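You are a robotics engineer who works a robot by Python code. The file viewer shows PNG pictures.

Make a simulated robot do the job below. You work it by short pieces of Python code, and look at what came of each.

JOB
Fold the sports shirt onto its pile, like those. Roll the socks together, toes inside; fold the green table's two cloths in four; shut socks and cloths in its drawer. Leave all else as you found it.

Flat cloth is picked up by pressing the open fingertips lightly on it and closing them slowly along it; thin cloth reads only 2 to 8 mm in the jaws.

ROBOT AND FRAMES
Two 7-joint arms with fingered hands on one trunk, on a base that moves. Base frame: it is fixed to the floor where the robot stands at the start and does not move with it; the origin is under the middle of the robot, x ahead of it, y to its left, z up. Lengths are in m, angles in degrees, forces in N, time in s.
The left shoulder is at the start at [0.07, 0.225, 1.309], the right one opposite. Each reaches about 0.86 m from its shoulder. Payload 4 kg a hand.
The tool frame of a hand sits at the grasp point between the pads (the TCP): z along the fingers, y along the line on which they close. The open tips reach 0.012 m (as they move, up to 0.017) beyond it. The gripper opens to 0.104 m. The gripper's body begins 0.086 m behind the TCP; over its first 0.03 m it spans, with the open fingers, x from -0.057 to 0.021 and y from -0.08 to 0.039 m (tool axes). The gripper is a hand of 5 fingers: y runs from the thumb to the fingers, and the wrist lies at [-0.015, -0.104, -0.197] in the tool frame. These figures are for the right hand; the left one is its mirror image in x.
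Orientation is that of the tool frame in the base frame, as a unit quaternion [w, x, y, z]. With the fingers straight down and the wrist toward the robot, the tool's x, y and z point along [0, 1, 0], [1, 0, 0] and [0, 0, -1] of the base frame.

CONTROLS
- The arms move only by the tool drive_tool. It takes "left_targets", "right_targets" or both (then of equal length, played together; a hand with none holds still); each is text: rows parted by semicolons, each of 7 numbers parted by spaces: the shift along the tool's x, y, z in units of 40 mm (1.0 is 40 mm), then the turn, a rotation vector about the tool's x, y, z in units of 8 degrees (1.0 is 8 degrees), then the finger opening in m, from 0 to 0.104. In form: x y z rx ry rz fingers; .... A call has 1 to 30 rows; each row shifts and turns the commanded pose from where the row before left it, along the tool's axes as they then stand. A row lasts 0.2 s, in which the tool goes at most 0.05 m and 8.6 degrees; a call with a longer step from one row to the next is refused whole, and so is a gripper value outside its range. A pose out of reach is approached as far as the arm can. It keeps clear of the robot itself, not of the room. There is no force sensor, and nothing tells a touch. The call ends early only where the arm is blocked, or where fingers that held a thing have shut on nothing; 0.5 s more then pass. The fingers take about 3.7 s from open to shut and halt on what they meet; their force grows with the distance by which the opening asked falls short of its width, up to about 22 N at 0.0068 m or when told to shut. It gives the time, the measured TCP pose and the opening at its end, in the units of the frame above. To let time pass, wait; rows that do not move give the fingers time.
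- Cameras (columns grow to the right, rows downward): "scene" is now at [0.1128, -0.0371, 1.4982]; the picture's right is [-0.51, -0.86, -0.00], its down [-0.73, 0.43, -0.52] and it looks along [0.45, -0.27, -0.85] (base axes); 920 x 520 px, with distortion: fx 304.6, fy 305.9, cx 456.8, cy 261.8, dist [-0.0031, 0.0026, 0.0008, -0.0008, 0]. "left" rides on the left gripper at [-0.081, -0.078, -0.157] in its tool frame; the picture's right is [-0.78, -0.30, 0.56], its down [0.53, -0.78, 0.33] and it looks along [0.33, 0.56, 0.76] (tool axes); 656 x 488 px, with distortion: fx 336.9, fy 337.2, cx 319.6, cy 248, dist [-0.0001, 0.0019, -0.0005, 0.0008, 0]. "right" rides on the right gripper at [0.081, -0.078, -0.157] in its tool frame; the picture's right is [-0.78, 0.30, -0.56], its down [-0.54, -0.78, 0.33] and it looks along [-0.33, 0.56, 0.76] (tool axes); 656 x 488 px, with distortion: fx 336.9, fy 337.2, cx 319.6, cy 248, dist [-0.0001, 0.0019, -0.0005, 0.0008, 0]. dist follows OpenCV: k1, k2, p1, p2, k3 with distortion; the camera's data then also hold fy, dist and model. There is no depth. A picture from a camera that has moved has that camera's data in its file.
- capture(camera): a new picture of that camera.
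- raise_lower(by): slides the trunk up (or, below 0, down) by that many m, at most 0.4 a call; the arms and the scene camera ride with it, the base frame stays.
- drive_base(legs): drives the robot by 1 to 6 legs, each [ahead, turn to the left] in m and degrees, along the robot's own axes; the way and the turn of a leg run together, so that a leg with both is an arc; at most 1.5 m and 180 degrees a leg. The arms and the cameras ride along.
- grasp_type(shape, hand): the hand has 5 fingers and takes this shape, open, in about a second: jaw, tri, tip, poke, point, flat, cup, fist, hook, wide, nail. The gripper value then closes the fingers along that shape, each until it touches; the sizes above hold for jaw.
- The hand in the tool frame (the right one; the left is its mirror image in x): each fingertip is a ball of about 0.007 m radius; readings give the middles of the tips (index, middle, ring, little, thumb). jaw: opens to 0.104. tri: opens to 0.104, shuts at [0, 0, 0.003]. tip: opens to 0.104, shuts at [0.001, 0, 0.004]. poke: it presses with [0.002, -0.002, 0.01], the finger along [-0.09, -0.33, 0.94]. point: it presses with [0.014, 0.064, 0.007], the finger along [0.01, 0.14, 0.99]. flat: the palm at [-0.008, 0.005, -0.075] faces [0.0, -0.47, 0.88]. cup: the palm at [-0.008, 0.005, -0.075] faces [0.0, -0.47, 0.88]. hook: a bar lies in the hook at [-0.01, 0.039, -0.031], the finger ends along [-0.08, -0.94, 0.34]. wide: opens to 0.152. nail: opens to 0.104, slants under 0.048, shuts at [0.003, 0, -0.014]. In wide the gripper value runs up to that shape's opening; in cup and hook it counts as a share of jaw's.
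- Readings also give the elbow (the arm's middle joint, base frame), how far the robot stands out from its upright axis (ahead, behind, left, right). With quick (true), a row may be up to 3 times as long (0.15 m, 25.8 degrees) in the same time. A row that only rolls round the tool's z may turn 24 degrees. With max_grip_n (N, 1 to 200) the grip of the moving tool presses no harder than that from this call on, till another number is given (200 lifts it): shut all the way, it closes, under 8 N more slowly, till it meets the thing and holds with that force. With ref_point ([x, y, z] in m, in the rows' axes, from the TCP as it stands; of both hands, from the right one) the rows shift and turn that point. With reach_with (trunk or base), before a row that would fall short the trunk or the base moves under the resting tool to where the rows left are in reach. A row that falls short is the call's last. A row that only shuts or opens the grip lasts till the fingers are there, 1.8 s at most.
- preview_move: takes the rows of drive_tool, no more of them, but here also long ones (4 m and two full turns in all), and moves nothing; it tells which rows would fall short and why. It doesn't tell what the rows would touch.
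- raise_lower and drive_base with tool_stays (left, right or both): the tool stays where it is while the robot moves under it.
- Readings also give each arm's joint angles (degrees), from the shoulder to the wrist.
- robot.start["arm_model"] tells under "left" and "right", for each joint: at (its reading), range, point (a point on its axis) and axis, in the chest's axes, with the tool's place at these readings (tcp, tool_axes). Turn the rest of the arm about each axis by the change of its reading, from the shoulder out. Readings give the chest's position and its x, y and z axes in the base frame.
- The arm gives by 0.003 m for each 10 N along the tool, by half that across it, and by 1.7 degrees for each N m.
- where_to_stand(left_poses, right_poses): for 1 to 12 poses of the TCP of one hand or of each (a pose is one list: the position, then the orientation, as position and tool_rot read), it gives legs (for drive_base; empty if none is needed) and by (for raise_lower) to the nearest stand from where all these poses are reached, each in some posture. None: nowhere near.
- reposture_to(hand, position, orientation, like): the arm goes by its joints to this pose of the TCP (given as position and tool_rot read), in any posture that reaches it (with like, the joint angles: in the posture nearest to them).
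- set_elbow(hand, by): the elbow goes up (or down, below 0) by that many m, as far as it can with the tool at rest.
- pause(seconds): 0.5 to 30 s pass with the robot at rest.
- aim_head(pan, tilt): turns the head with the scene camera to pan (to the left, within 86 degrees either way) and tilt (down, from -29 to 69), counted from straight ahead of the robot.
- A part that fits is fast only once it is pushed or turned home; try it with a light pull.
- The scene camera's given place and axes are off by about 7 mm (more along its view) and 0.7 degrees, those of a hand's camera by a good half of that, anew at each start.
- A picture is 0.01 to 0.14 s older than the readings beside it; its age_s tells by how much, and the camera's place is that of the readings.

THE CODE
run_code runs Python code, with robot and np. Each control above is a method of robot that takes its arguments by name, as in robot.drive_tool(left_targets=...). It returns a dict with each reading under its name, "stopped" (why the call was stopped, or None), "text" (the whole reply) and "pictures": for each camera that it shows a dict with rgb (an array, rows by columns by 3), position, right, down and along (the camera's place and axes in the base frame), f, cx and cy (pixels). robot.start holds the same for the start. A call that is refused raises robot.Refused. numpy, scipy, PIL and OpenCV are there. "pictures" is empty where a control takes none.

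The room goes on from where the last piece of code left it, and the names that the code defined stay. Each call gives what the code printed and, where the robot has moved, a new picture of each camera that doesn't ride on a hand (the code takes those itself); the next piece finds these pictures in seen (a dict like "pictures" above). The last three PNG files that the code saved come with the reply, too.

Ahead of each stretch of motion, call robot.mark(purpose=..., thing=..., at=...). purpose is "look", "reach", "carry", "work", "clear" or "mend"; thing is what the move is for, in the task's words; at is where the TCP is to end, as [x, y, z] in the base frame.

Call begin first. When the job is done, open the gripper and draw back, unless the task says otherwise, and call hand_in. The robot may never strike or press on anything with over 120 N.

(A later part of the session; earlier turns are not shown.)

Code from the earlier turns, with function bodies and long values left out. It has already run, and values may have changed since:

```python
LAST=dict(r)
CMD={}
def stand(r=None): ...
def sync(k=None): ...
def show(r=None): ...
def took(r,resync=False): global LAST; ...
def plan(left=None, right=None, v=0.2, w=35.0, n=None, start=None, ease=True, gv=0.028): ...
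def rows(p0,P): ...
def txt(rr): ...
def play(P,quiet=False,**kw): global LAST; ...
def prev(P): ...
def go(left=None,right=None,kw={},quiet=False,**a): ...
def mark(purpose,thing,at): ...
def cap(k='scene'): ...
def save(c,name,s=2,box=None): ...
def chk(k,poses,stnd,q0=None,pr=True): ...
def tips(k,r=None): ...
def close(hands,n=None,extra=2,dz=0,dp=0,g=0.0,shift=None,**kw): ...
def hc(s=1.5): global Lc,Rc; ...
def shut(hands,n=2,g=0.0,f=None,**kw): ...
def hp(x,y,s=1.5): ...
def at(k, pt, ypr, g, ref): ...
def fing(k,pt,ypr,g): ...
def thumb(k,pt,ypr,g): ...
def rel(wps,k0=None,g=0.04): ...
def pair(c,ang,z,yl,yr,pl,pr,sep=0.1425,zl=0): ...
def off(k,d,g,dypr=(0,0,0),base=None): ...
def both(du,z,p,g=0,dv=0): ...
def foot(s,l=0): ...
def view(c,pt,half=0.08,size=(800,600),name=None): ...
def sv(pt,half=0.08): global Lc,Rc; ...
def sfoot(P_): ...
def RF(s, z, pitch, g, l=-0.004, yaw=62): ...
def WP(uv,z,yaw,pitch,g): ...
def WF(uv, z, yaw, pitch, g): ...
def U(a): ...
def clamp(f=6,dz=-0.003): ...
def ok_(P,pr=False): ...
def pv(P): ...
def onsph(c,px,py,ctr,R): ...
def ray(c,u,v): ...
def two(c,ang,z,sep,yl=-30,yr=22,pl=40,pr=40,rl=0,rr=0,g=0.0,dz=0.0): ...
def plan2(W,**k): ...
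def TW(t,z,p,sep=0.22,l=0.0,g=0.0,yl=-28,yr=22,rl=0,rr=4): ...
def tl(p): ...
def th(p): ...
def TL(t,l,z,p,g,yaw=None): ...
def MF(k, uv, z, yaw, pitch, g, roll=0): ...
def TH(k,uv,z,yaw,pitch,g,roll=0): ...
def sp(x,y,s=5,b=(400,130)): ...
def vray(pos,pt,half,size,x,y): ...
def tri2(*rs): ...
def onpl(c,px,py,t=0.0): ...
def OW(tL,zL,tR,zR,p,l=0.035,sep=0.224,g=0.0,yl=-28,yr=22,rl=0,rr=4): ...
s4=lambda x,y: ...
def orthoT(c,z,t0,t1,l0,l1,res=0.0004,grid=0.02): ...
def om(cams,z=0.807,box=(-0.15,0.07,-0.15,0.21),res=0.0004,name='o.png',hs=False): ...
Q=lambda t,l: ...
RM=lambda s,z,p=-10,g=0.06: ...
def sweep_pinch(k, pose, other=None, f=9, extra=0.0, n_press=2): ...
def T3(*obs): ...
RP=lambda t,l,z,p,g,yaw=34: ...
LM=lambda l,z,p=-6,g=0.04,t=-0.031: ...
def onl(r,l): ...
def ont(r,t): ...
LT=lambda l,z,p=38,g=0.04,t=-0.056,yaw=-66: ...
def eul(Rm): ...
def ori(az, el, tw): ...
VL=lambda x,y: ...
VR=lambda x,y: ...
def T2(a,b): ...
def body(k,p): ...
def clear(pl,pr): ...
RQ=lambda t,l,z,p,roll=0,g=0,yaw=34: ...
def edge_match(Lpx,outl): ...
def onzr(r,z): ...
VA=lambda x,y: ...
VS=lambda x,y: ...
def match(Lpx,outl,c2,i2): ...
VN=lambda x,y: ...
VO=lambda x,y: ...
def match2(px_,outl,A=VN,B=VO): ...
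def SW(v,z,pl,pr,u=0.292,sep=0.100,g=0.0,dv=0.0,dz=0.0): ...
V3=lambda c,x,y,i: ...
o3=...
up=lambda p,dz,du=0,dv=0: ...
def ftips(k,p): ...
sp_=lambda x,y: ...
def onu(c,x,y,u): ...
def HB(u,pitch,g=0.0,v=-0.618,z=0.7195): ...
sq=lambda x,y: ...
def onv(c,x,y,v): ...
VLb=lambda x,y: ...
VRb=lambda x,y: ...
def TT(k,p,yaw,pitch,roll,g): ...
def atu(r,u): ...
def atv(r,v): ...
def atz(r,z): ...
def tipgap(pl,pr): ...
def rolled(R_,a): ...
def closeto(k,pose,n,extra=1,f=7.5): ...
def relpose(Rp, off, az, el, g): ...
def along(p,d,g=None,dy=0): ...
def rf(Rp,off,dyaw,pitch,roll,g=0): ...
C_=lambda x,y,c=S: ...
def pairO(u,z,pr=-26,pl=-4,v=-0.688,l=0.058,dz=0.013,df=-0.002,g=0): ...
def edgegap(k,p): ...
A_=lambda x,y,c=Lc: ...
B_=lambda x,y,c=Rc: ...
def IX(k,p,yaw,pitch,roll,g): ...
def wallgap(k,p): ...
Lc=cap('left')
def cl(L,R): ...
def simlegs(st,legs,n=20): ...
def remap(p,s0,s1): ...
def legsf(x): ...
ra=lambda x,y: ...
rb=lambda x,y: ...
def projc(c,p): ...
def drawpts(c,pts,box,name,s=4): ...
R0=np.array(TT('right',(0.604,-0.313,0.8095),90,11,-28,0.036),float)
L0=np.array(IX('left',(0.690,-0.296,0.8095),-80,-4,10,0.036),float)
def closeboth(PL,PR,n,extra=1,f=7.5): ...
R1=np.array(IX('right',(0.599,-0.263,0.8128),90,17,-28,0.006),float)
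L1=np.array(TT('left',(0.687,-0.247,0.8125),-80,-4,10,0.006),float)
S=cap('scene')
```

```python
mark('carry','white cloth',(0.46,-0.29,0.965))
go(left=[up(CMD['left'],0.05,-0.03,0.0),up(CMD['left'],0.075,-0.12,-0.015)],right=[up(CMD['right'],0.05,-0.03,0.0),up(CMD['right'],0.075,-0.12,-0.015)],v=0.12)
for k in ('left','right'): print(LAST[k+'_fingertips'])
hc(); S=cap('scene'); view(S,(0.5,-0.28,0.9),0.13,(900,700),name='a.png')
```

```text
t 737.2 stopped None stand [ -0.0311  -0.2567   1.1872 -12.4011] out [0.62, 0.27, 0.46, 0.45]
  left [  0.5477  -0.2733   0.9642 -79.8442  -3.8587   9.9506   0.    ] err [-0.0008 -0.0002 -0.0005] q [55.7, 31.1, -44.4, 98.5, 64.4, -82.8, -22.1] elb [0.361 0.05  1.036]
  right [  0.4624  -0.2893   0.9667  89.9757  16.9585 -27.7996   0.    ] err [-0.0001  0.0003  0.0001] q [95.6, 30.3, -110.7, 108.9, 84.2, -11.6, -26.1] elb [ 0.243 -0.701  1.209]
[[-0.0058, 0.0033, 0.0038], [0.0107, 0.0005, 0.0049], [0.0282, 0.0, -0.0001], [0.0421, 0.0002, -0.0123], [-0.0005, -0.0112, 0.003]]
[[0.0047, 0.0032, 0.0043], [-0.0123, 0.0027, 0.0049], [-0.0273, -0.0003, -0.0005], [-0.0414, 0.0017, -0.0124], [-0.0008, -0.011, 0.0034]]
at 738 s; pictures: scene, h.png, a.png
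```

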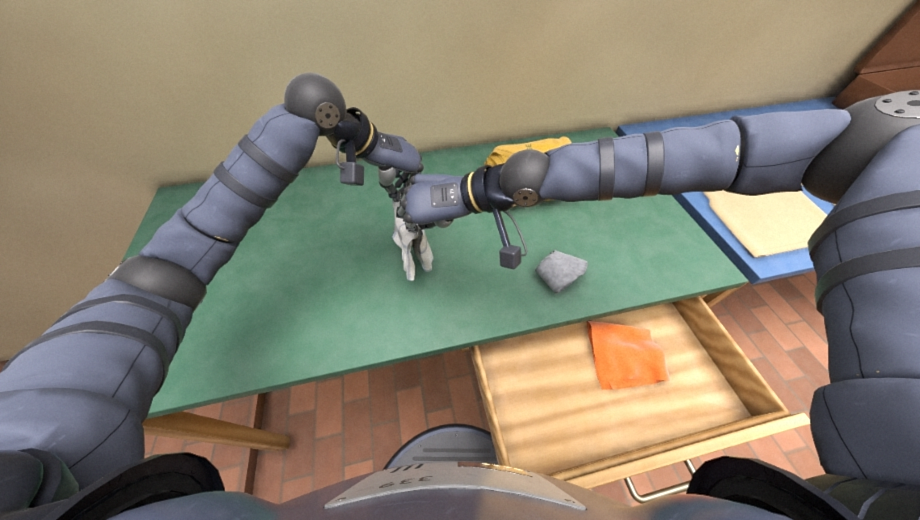

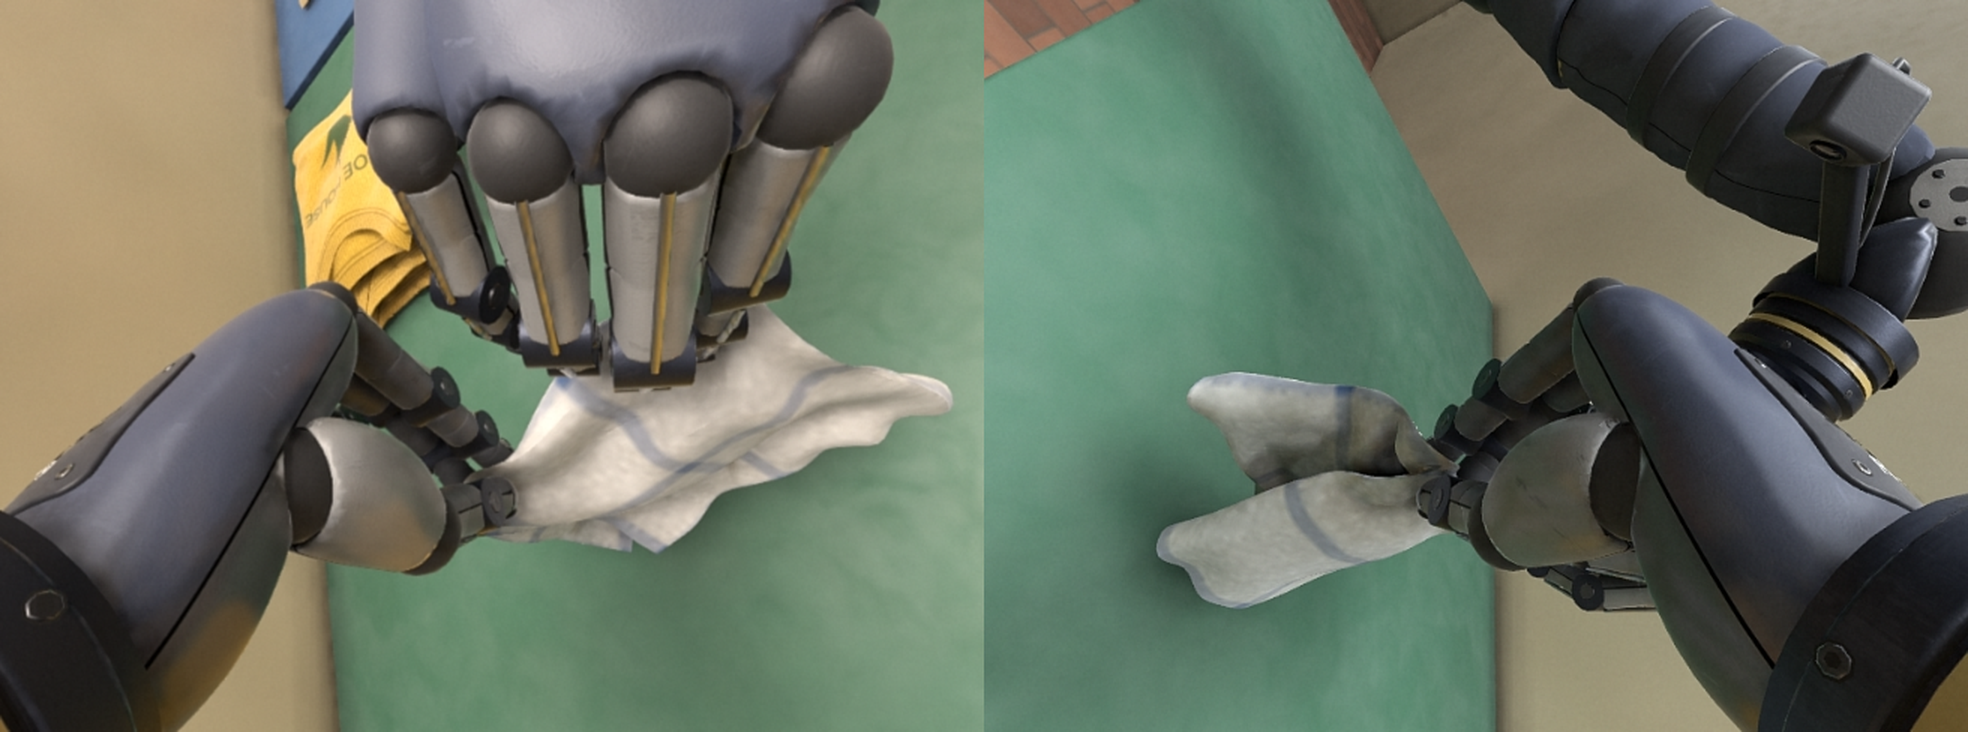

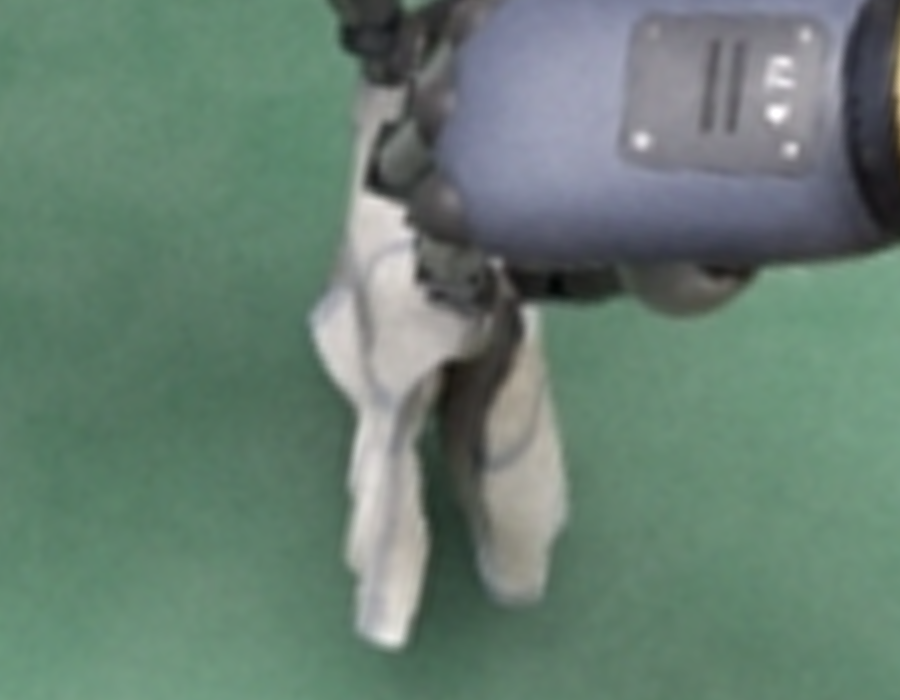

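```python
sN=stand(); LEG2=[[-0.15,-12]]
e=simlegs(sN,LEG2)[-1]; F2=np.array([e[0],e[1],sN[2],e[2]]); print(F2)
Lh,Rh_=CMD['left'].copy(),CMD['right'].copy()
def pairW(u,v,z,rot=0,dpr=0,dpl=0,drr=0,drl=0):
    a=np.radians(rot); M=np.array([[np.cos(a),-np.sin(a)],[np.sin(a),np.cos(a)]])
    R=Rh_.copy(); L=Lh.copy(); d=M@(Lh[:2]-Rh_[:2])
    R[:3]=(u,v,z); L[:3]=(u+d[0],v+d[1],z+Lh[2]-Rh_[2]); R[3]+=rot; L[3]+=rot
    R[4]+=dpr; L[4]+=dpl; R[5]+=drr; L[5]+=drl; R[6]=L[6]=0
    return L,R
print(remap(Lh,sN,F2),remap(Rh_,sN,F2))
WP=[pairW(0.17,-0.315,0.93,-8),pairW(0.15,-0.31,0.83,-8),pairW(0.15,-0.39,0.80,-8),pairW(0.15,-0.46,0.75,-8),pairW(0.15,-0.52,0.715,-8),pairW(0.15,-0.585,0.702,-8)]
for L,R in WP: print(L[:3],cl(L,R),'edge',edgegap('left',L),'wall',wallgap('left',L),wallgap('right',R))
chk('left',[w[0] for w in WP],F2); chk('right',[w[1] for w in WP],F2)
```

```text
[ -0.1731  -0.2094   1.1872 -24.4011]
[  0.3903  -0.346    0.9647 -92.      -4.      10.       0.    ] [  0.3028  -0.3443   0.9666  78.      17.     -28.       0.    ]
[ 0.2574 -0.3106  0.928 ] (0.026, 'palm', 'litpip') edge 0.1202 wall (0.169, 'idx') (0.171, 'th')
[ 0.2374 -0.3056  0.828 ] (0.026, 'palm', 'litpip') edge 0.0431 wall (0.081, 'idx') (0.08, 'th')
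[ 0.2374 -0.3856  0.798 ] (0.026, 'palm', 'litpip') edge 0.0163 wall (0.036, 'idx') (0.036, 'idx')
[ 0.2374 -0.4556  0.748 ] (0.026, 'palm', 'litpip') edge 0.006 wall (0.053, 'thenar') (0.039, 'cam')
[ 0.2374 -0.5156  0.713 ] (0.026, 'palm', 'litpip') edge 0.0059 wall (0.088, 'thenar') (0.013, 'cam')
[ 0.2374 -0.5806  0.7   ] (0.026, 'palm', 'litpip') edge 0.0111 wall (0.084, 'cam') (0.008, 'cam')
left [  0.2574  -0.3106   0.928  -88.      -4.      10.    ] err 0.000 0.0 d 0.318 [ 55.  44. -62. 128.  57. -75.   7.] elb [0.26 0.08 1.05]
left [  0.2374  -0.3056   0.828  -88.      -4.      10.    ] err 0.000 0.0 d 0.333 [ 43.  45. -69. 125.  42. -64.   7.] elb [0.23 0.09 1.01]
left [  0.2374  -0.3856   0.798  -88.      -4.      10.    ] err 0.000 0.0 d 0.396 [ 45.  30. -72. 111.  37. -65.   8.] elb [0.24 0.01 0.98]
left [  0.2374  -0.4556   0.748  -88.      -4.      10.    ] err 0.000 0.0 d 0.469 [ 43.  17. -74.  93.  33. -60.   5.] elb [ 0.22 -0.06  0.96]
left [  0.2374  -0.5156   0.713  -88.      -4.      10.    ] err 0.000 0.0 d 0.530 [ 44.   6. -75.  76.  32. -54.   2.] elb [ 0.2  -0.12  0.95]
left [  0.2374  -0.5806   0.7    -88.      -4.      10.    ] err 0.000 0.0 d 0.586 [ 48.  -7. -77.  55.  36. -47.  -1.] elb [ 0.18 -0.19  0.97]
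right [  0.17   -0.315   0.93   82.     17.    -28.   ] err 0.000 0.0 d 0.296 [ 65.  43. -89. 132.  51. -31. -14.] elb [-0.08 -0.73  1.08]
right [  0.15  -0.31   0.83  82.    17.   -28.  ] err 0.000 0.0 d 0.331 [ 44.  42. -87. 125.  42. -27. -26.] elb [-0.12 -0.71  1.  ]
right [  0.15  -0.39   0.8   82.    17.   -28.  ] err 0.000 0.0 d 0.362 [ 51.  52. -95. 118.  79. -14. -62.] elb [-0.15 -0.74  1.05]
right [  0.15  -0.46   0.75  82.    17.   -28.  ] err 0.000 0.0 d 0.419 [  21.   52.  -58.  106.  104.  -33. -103.] elb [-0.23 -0.71  0.99]
right [  0.15   -0.52    0.715  82.     17.    -28.   ] err 0.000 0.0 d 0.469 [   7.   43.  -33.   93.  103.  -52. -115.] elb [-0.25 -0.66  0.94]
right [  0.15   -0.585   0.702  82.     17.    -28.   ] err 0.000 0.0 d 0.511 [   6.   37.  -19.   82.  100.  -68. -122.] elb [-0.24 -0.64  0.92]
at 738 s; pictures: none, as the robot has not moved
```

```python
for u0,dpr,drr,drl in ((0.142,-8,4,0),(0.14,-10,4,-1),(0.138,-10,6,-3),(0.14,-12,3,0)):
    print(u0,dpr,drr,drl)
    for v,z in ((-0.39,0.80),(-0.46,0.75),(-0.52,0.715),(-0.585,0.70)):
        L,R=pairW(u0,v,z,-7,dpr,0,drr,drl)
        print('  ',cl(L,R),'edge',edgegap('left',L),'wall',wallgap('left',L),wallgap('right',R))
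```

```text
0.142 -8 4 0
   (0.022, 'palm', 'litpip') edge 0.022 wall (0.036, 'idx') (0.036, 'idx')
   (0.022, 'palm', 'litpip') edge 0.0135 wall (0.053, 'thenar') (0.049, 'thenar')
   (0.022, 'palm', 'litpip') edge 0.0134 wall (0.086, 'thenar') (0.028, 'cam')
   (0.022, 'palm', 'litpip') edge 0.0186 wall (0.076, 'cam') (0.017, 'cam')
0.14 -10 4 -1
   (0.024, 'palm', 'litpip') edge 0.0229 wall (0.036, 'idx') (0.035, 'idx')
   (0.024, 'palm', 'litpip') edge 0.0144 wall (0.053, 'thenar') (0.049, 'thenar')
   (0.024, 'palm', 'litpip') edge 0.0145 wall (0.086, 'thenar') (0.031, 'cam')
   (0.024, 'palm', 'litpip') edge 0.0192 wall (0.078, 'cam') (0.02, 'cam')
0.138 -10 6 -3
   (0.025, 'thenar', 'litpip') edge 0.0232 wall (0.036, 'idx') (0.035, 'idx')
   (0.025, 'thenar', 'litpip') edge 0.0144 wall (0.053, 'thenar') (0.05, 'thenar')
   (0.025, 'thenar', 'litpip') edge 0.0147 wall (0.086, 'thenar') (0.032, 'thenar')
   (0.025, 'thenar', 'litpip') edge 0.0181 wall (0.083, 'cam') (0.022, 'cam')
0.14 -12 3 0
   (0.023, 'palm', 'litpip') edge 0.0236 wall (0.036, 'idx') (0.035, 'idx')
   (0.023, 'palm', 'litpip') edge 0.0155 wall (0.053, 'thenar') (0.049, 'thenar')
   (0.023, 'palm', 'litpip') edge 0.0154 wall (0.086, 'thenar') (0.031, 'thenar')
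   (0.023, 'palm', 'litpip') edge 0.0203 wall (0.075, 'cam') (0.022, 'cam')
at 738 s; pictures: none, as the robot has not moved
```

```python
mark('carry','white cloth',(0.14,-0.31,0.835))
r=robot.drive_base(legs=LEG2); took(r,True)
CMD['left'][6]=0; CMD['right'][6]=0
PW=lambda u,v,z,rot=-7: pairW(u,v,z,rot,-10,0,5,-2)
W1=[pairW(0.19,-0.305,0.95,-9,-6,0,3,-1),PW(0.14,-0.295,0.89),PW(0.14,-0.30,0.835)]
P=plan2(W1,v=0.12); ok=pv(P); print(ok)
if ok: play(P)
for k in ('left','right'): print(LAST[k+'_fingertips'])
hc(); S=cap('scene'); view(S,(0.18,-0.33,0.77),0.15,(900,700),name='a.png')
```

```text
t 739.8 stopped None stand [ -0.1736  -0.2102   1.1872 -24.2965] out [0.62, 0.27, 0.46, 0.45]
  left [  0.3901  -0.346    0.9657 -91.8605  -4.1251   9.9765   0.    ] err [0. 0. 0.] q [55.9, 30.9, -44.4, 98.2, 64.6, -83.0, -22.2] elb [0.275 0.007 1.036]
  right [  0.3028  -0.3437   0.9672  78.1421  16.8545 -27.9246   0.    ] err [0. 0. 0.] q [95.5, 30.2, -110.7, 108.8, 84.3, -11.6, -26.1] elb [ 0.006 -0.701  1.208]
True
t 742.9 stopped None stand [ -0.172   -0.2102   1.1869 -24.3135] out [0.46, 0.27, 0.51, 0.46]
  left [  0.2278  -0.2942   0.8319 -86.9512  -4.1566   8.0094   0.    ] err [ 0.0005 -0.0001 -0.0011] q [28.6, 40.9, -52.4, 127.2, 41.3, -73.0, -0.5] elb [0.192 0.096 0.965]
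  right [  0.1407  -0.2998   0.8344  82.7652   7.0995 -23.0042   0.    ] err [ 0.0007  0.0002 -0.0006] q [69.4, 33.8, -108.3, 127.5, 33.2, -32.9, 1.5] elb [-0.029 -0.705  1.081]
[[-0.0058, 0.0033, 0.0038], [0.0107, 0.0005, 0.0049], [0.0282, 0.0, -0.0001], [0.0421, 0.0002, -0.0123], [-0.0013, -0.0106, 0.003]]
[[0.0047, 0.0032, 0.0043], [-0.0123, 0.0027, 0.0049], [-0.0273, -0.0003, -0.0005], [-0.0414, 0.0017, -0.0124], [-0.0008, -0.0104, 0.0041]]
at 744 s; pictures: scene, h.png, a.png
```

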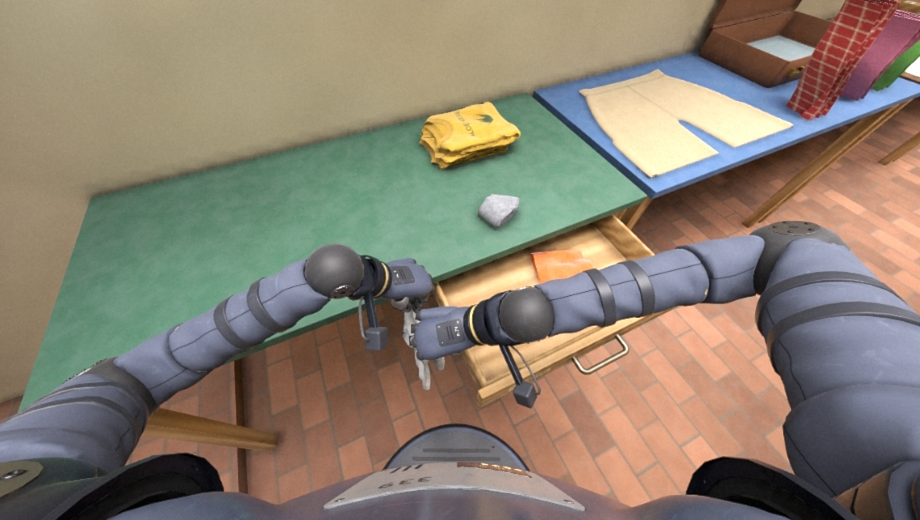

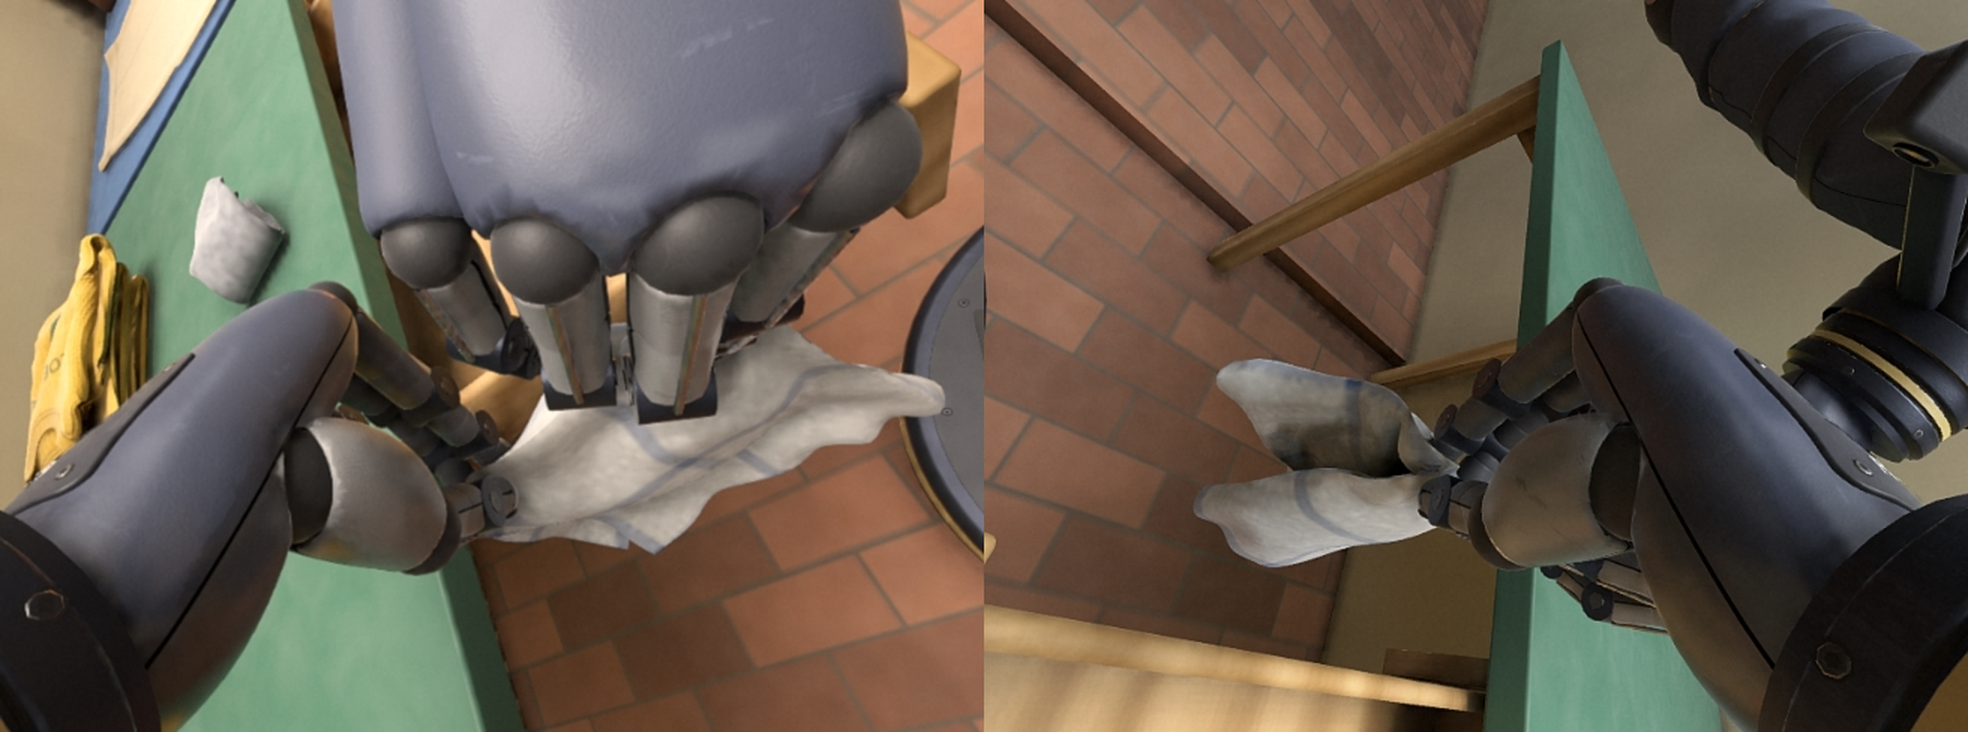

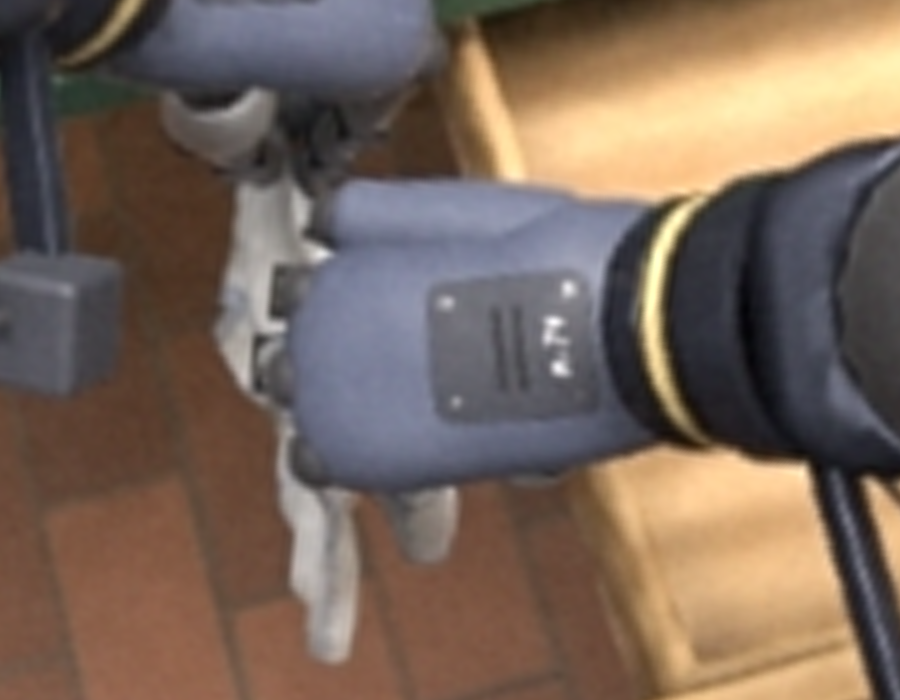

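```python
mark('carry','white cloth',(0.14,-0.585,0.70))
W2=[PW(0.14,-0.35,0.812),PW(0.14,-0.40,0.785),PW(0.14,-0.45,0.742)]
for L,R in W2: print(edgegap('left',L),wallgap('left',L),wallgap('right',R))
P=plan2(W2,v=0.09); ok=pv(P); print(ok)
if ok: play(P)
for k in ('left','right'): print(LAST[k+'_fingertips'])
hc(); S=cap('scene'); view(S,(0.18,-0.42,0.74),0.15,(900,700),name='a.png')
```

```text
0.0303 (0.047, 'idx') (0.049, 'th')
0.0169 (0.023, 'th') (0.025, 'idx')
0.0134 (0.04, 'thenar') (0.044, 'pip')
True
t 747.0 stopped None stand [ -0.1719  -0.2104   1.1869 -24.3135] out [0.52, 0.27, 0.36, 0.52]
  left [  0.228   -0.444    0.7398 -86.9512  -4.1566   8.0094   0.    ] err [ 0.0007  0.0001 -0.0002] q [32.5, 14.9, -62.0, 95.2, 28.9, -64.6, -2.7] elb [ 0.178 -0.047  0.919]
  right [  0.141   -0.4497   0.7419  82.794    7.2015 -23.1264   0.    ] err [ 0.001   0.0003 -0.0001] q [81.0, 43.9, -134.7, 110.5, 41.6, 2.4, -14.1] elb [-0.071 -0.743  1.134]
[[-0.0058, 0.0033, 0.0038], [0.0107, 0.0005, 0.0049], [0.0282, 0.0, -0.0001], [0.0421, 0.0002, -0.0123], [-0.0013, -0.0106, 0.003]]
[[0.0047, 0.0032, 0.0043], [-0.0123, 0.0027, 0.0049], [-0.0273, -0.0003, -0.0005], [-0.0414, 0.0017, -0.0124], [-0.0008, -0.0104, 0.0041]]
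at 747 s; pictures: scene, h.png, a.png
```

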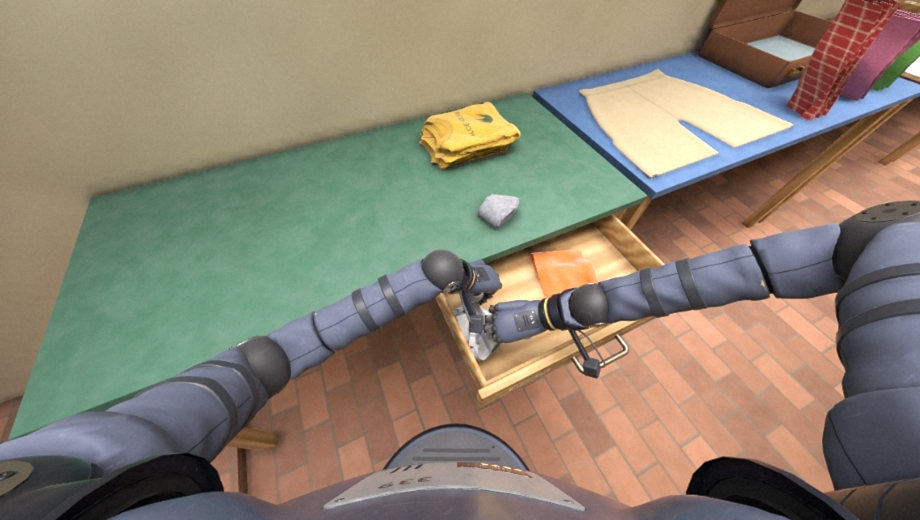

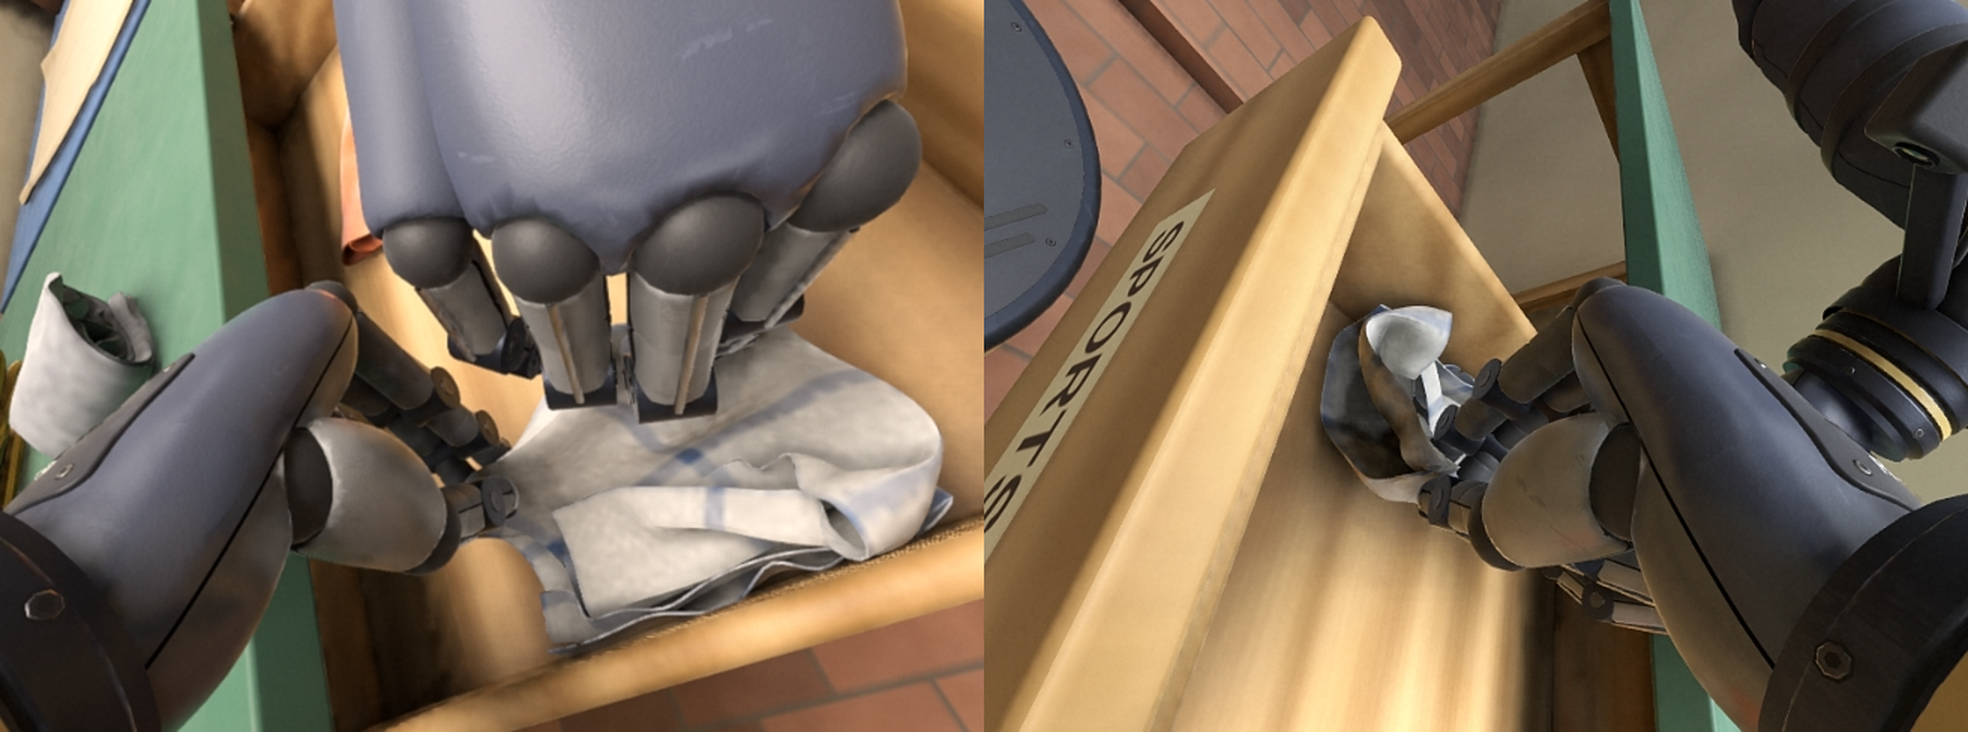

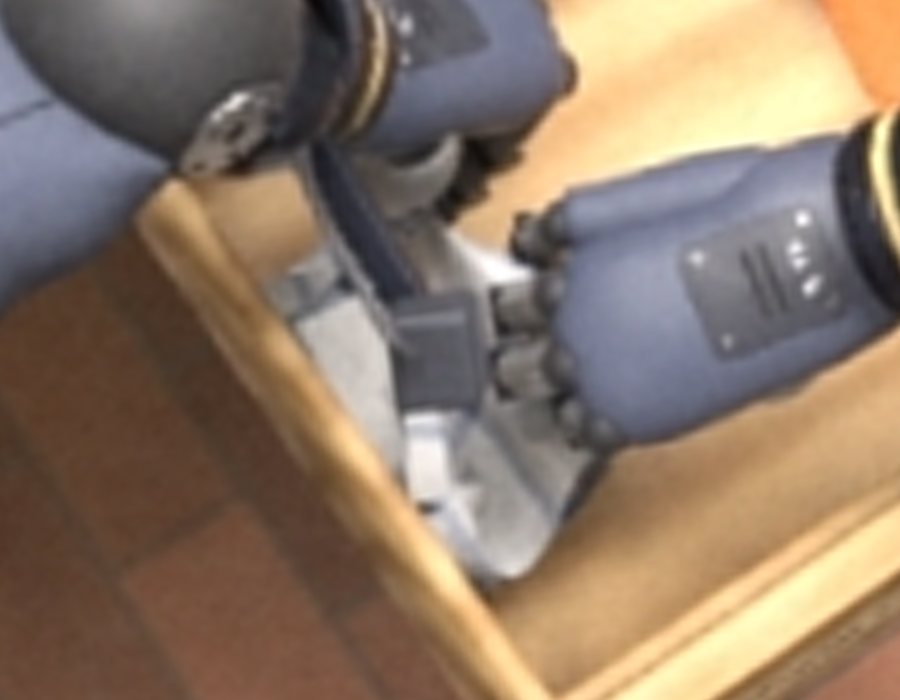

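```python
mark('mend','white cloth',(0.14,-0.455,0.79))
play(plan2([PW(0.14,-0.455,0.79)],v=0.07))
hc(); S=cap('scene'); view(S,(0.18,-0.42,0.73),0.12,(900,700),name='a.png')
```

```text
t 748.8 stopped None stand [ -0.1719  -0.2103   1.1869 -24.3135] out [0.52, 0.27, 0.36, 0.53]
  left [  0.2282  -0.449    0.7876 -86.9512  -4.1566   8.0094   0.    ] err [ 0.0008  0.0001 -0.0004] q [35.7, 14.3, -60.3, 100.1, 31.1, -71.7, -1.0] elb [ 0.191 -0.056  0.93 ]
  right [  0.1409  -0.4544   0.7898  82.7886   7.2112 -23.0139   0.    ] err [ 0.0009  0.0006 -0.0002] q [92.1, 45.1, -140.3, 117.1, 43.2, 2.2, -10.7] elb [-0.072 -0.749  1.18 ]
at 749 s; pictures: scene, h.png, a.png
```

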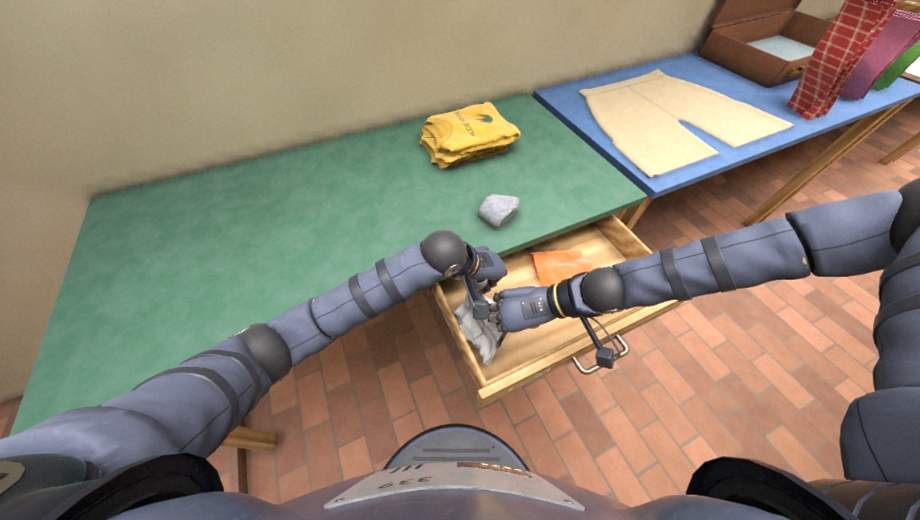

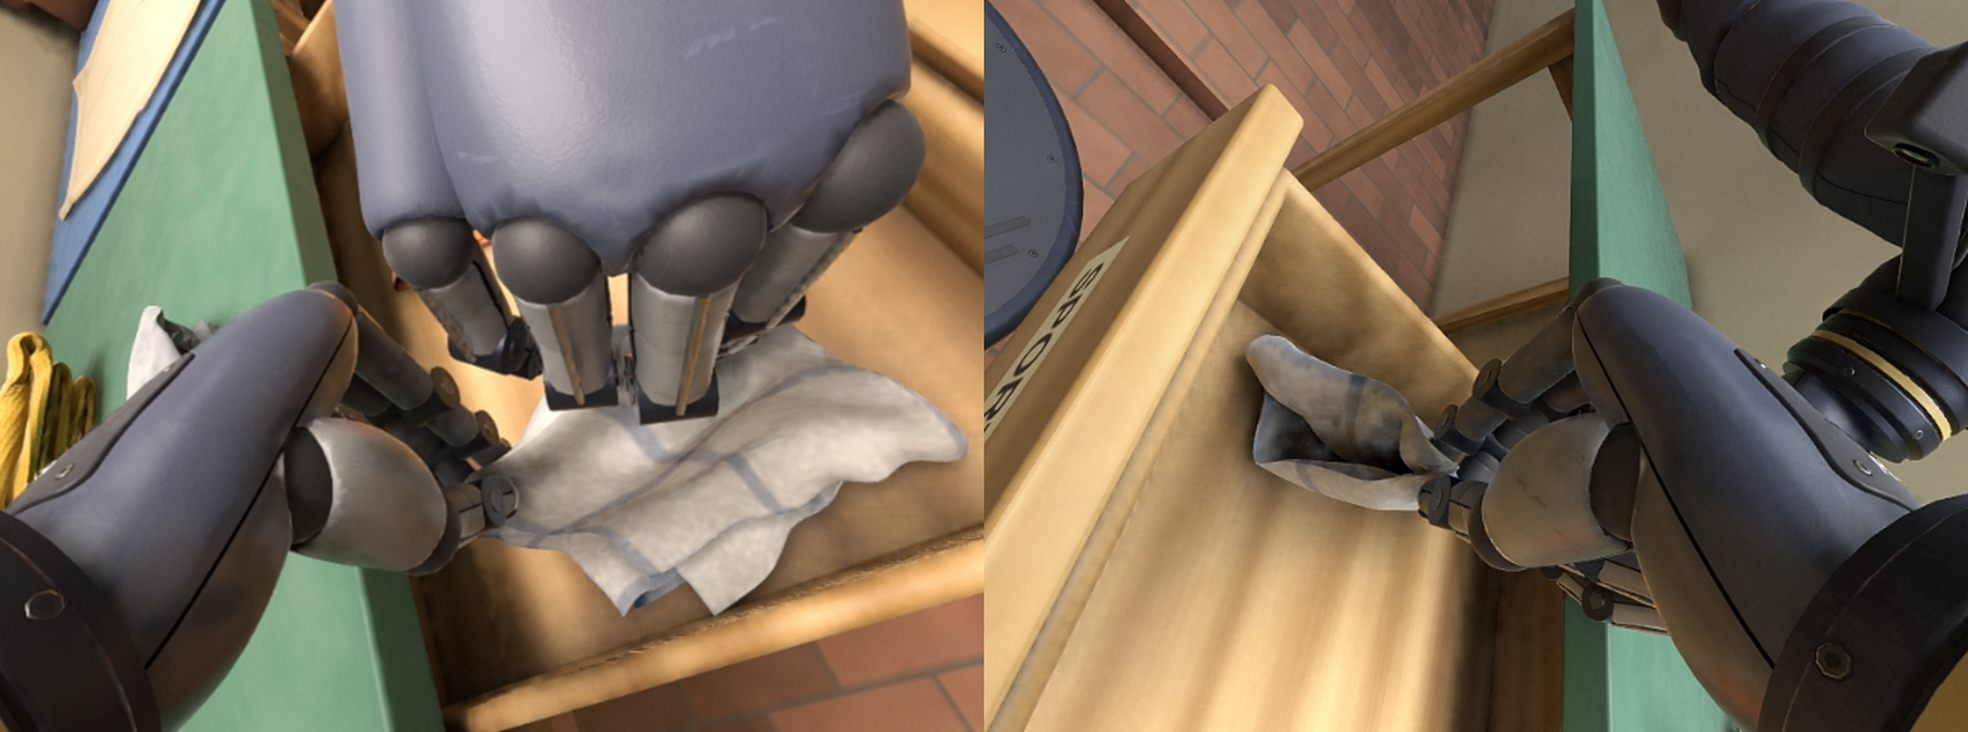

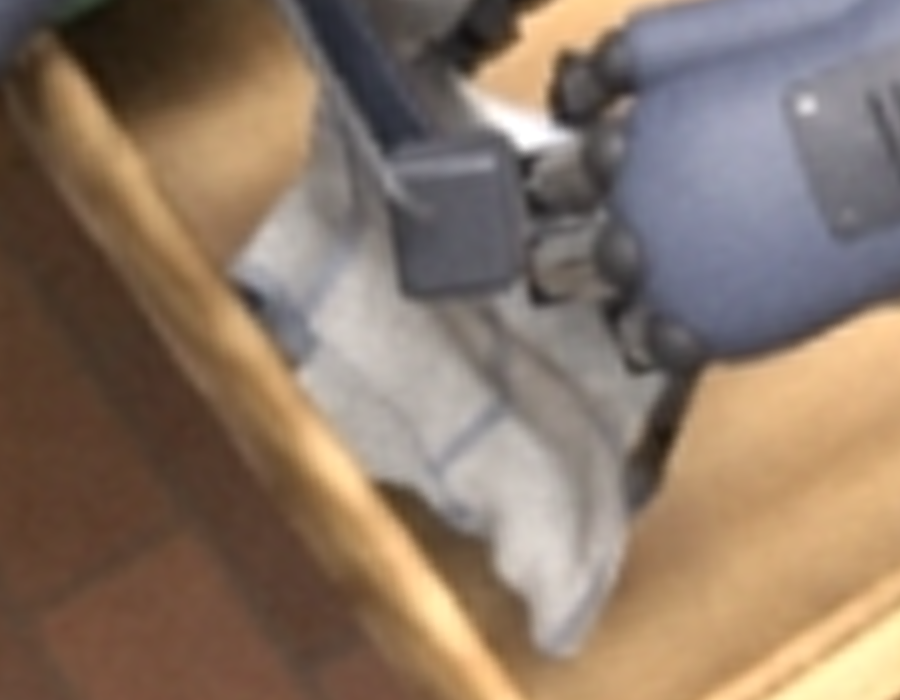

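```python
mark('carry','white cloth',(0.14,-0.592,0.70))
W3=[PW(0.141,-0.50,0.765),PW(0.142,-0.55,0.725),PW(0.143,-0.592,0.702)]
for L,R in W3: print(edgegap('left',L),wallgap('left',L),wallgap('right',R))
P=plan2(W3,v=0.07); ok=pv(P); print(ok)
if ok: play(P)
for k in ('left','right'): print(LAST[k+'_fingertips'])
hc(); S=cap('scene'); view(S,(0.18,-0.52,0.69),0.12,(900,700),name='a.png')
```

```text
0.0158 (0.091, 'thenar') (0.06, 'thenar')
0.0114 (0.102, 'cam') (0.038, 'thenar')
0.0146 (0.085, 'cam') (0.02, 'cam')
True
t 752.1 stopped None stand [ -0.1723  -0.2102   1.1882 -24.3078] out [0.58, 0.27, 0.31, 0.55]
  left [  0.2306  -0.5861   0.7013 -86.8579  -3.9416   7.8614   0.    ] err [ 0.0003 -0.      0.0013] q [48.7, -8.2, -78.7, 54.0, 38.7, -46.0, 0.8] elb [ 0.181 -0.196  0.978]
  right [  0.1432  -0.5909   0.7018  82.7886   7.2112 -23.0139   0.    ] err [ 0.0002  0.0011 -0.0002] q [78.6, 50.1, -136.4, 87.8, 5.2, 28.0, 16.4] elb [-0.106 -0.755  1.13 ]
[[-0.0058, 0.0033, 0.0038], [0.0107, 0.0005, 0.0049], [0.0282, 0.0, -0.0001], [0.0421, 0.0002, -0.0123], [-0.0013, -0.0106, 0.003]]
[[0.0047, 0.0032, 0.0043], [-0.0123, 0.0027, 0.0049], [-0.0273, -0.0003, -0.0005], [-0.0414, 0.0017, -0.0124], [-0.0004, -0.0114, 0.0043]]
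at 752 s; pictures: scene, h.png, a.png
```

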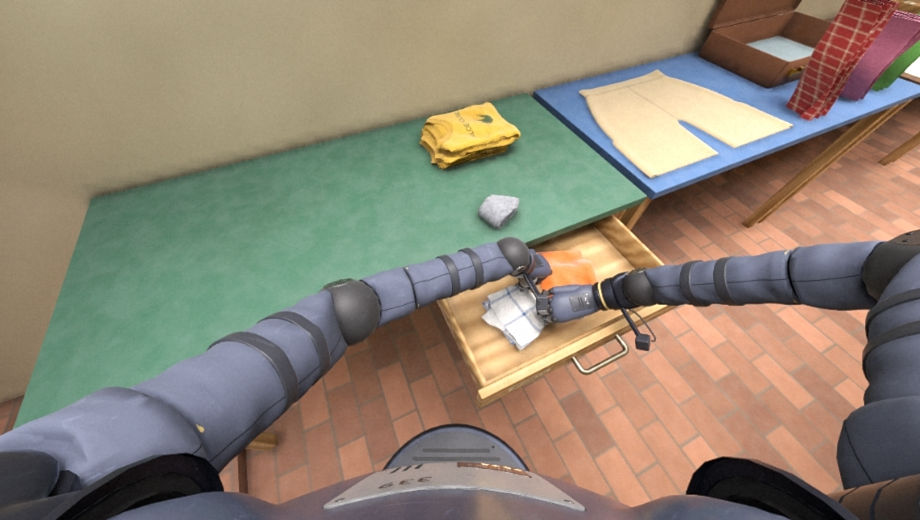

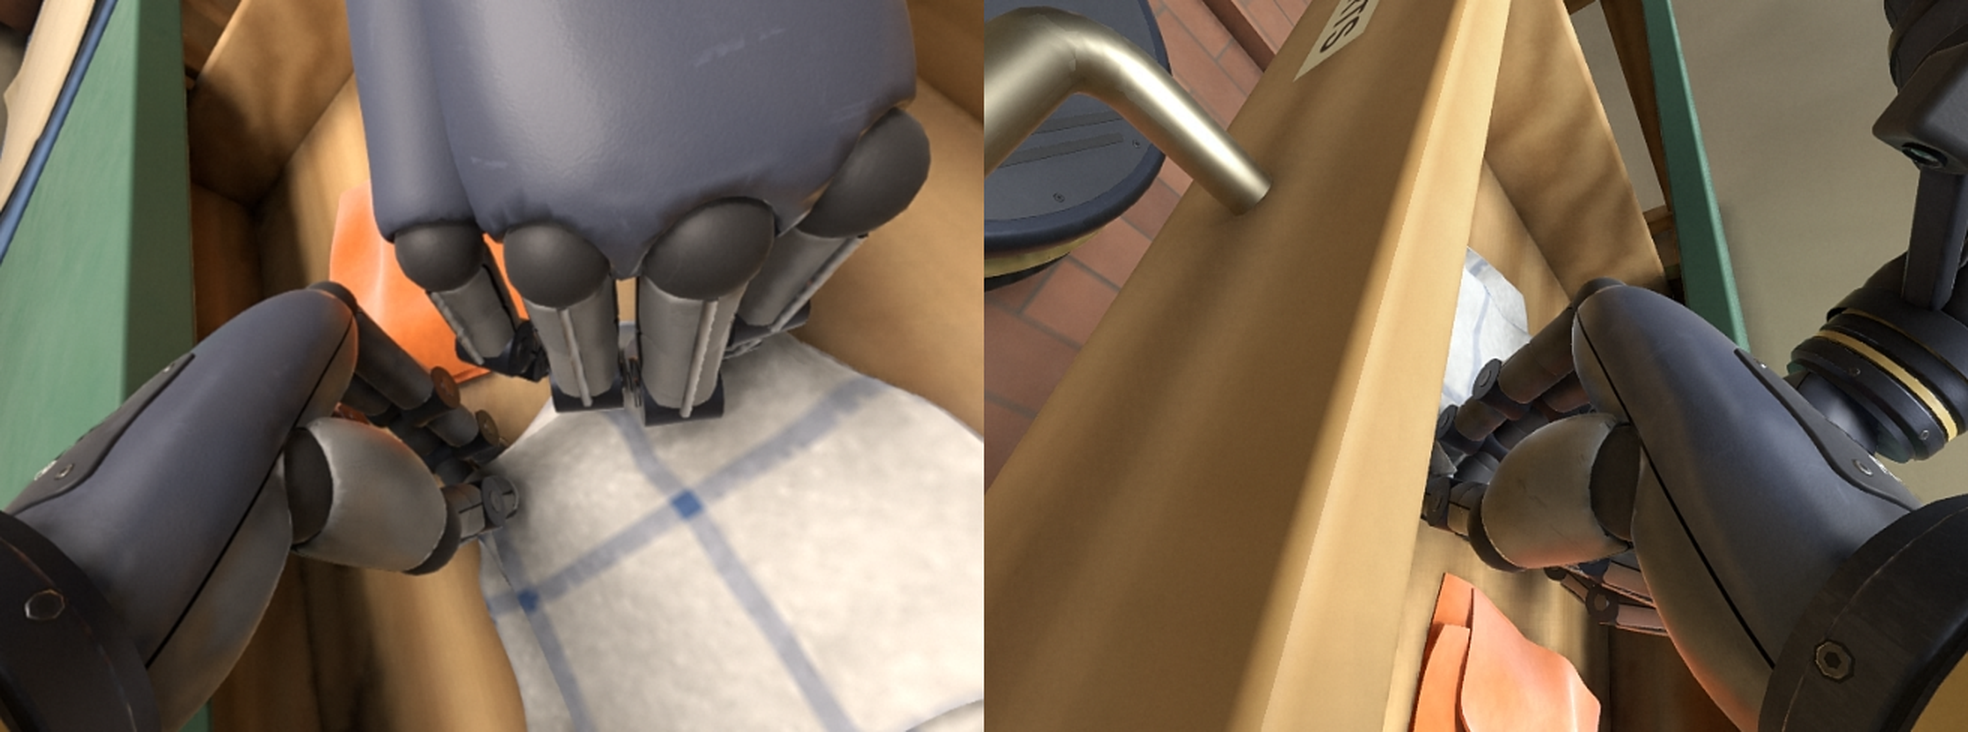

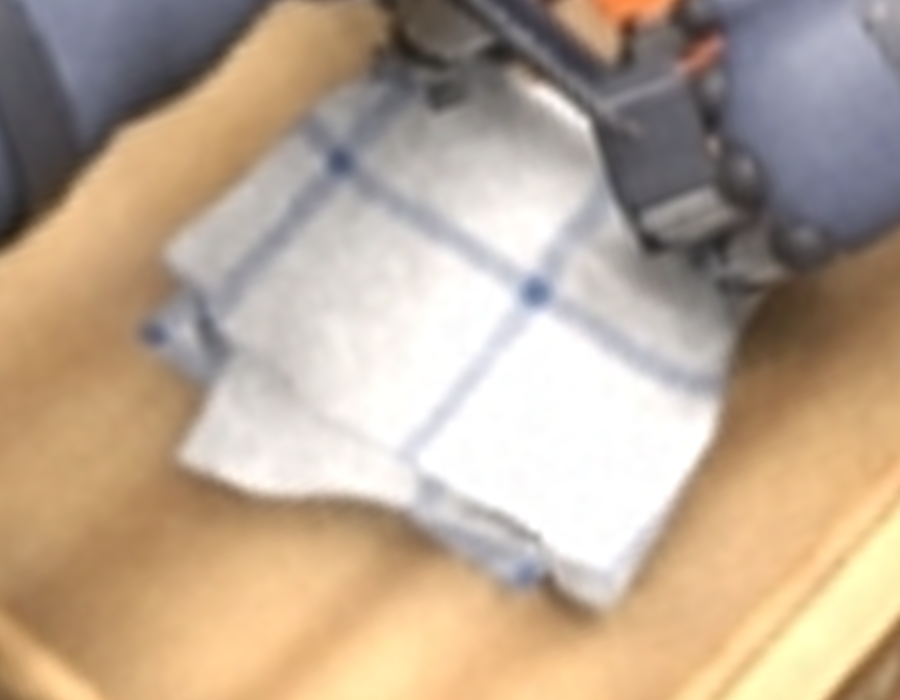

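```python
o3(0.69,(0.06,0.30,-0.66,-0.40),cams=(S,Lc))
```

```text
at 752 s; pictures: o.png
```

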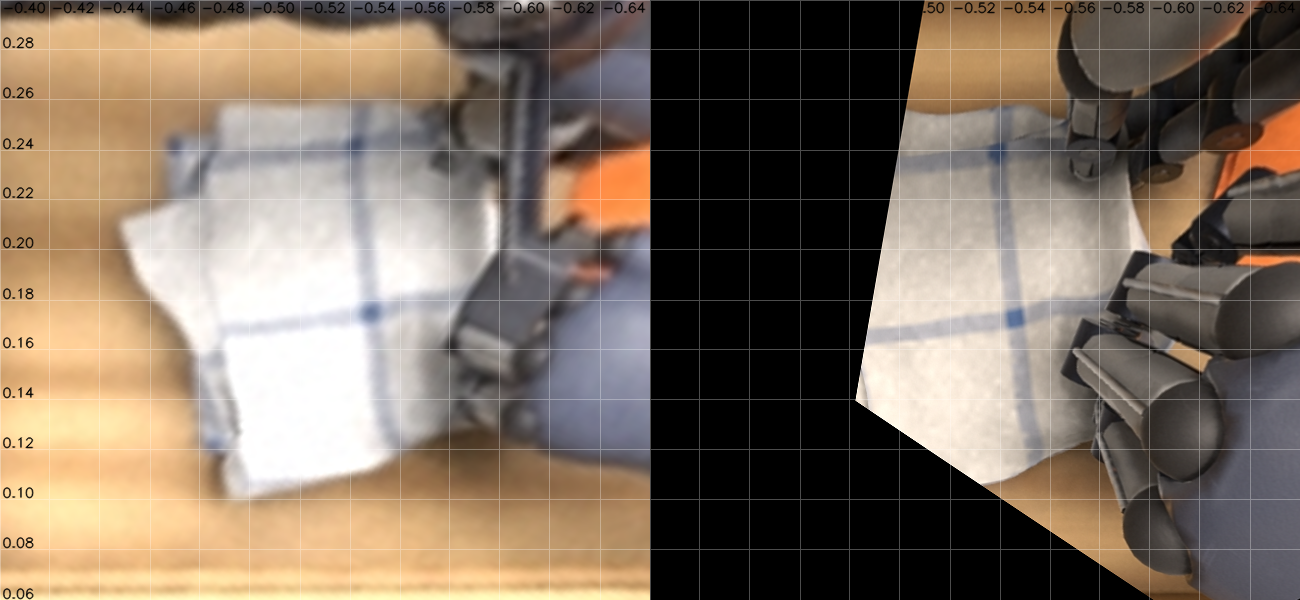

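```python
mark('clear','white cloth',(0.22,-0.47,0.76))
L=CMD['left'].copy()
La=L.copy(); La[1]-=0.011; La[2]-=0.001; La[6]=0.022
Lb=La.copy(); Lb[1]-=0.010; Lb[2]+=0.010
Lc_=Lb.copy(); Lc_[2]+=0.03; Lc_[1]+=0.004
Ld=np.array([0.215,-0.455,0.765,-80,0,5,0.022])
for p in (La,Lb,Lc_,(Lc_+Ld)/2,Ld): print(cl(p,CMD['right']),edgegap('left',p),wallgap('left',p))
```

```text
(0.022, 'thenar', 'litpip') 0.0146 (0.084, 'cam')
(0.02, 'thenar', 'litpip') 0.0114 (0.091, 'cam')
(0.03, 'thenar', 'litpip') 0.01 (0.116, 'cam')
(0.03, 'pip', 'litpip') 0.0146 (0.109, 'thenar')
(0.075, 'pip', 'litpip') 0.0237 (0.054, 'th')
at 752 s; pictures: none, as the robot has not moved
```

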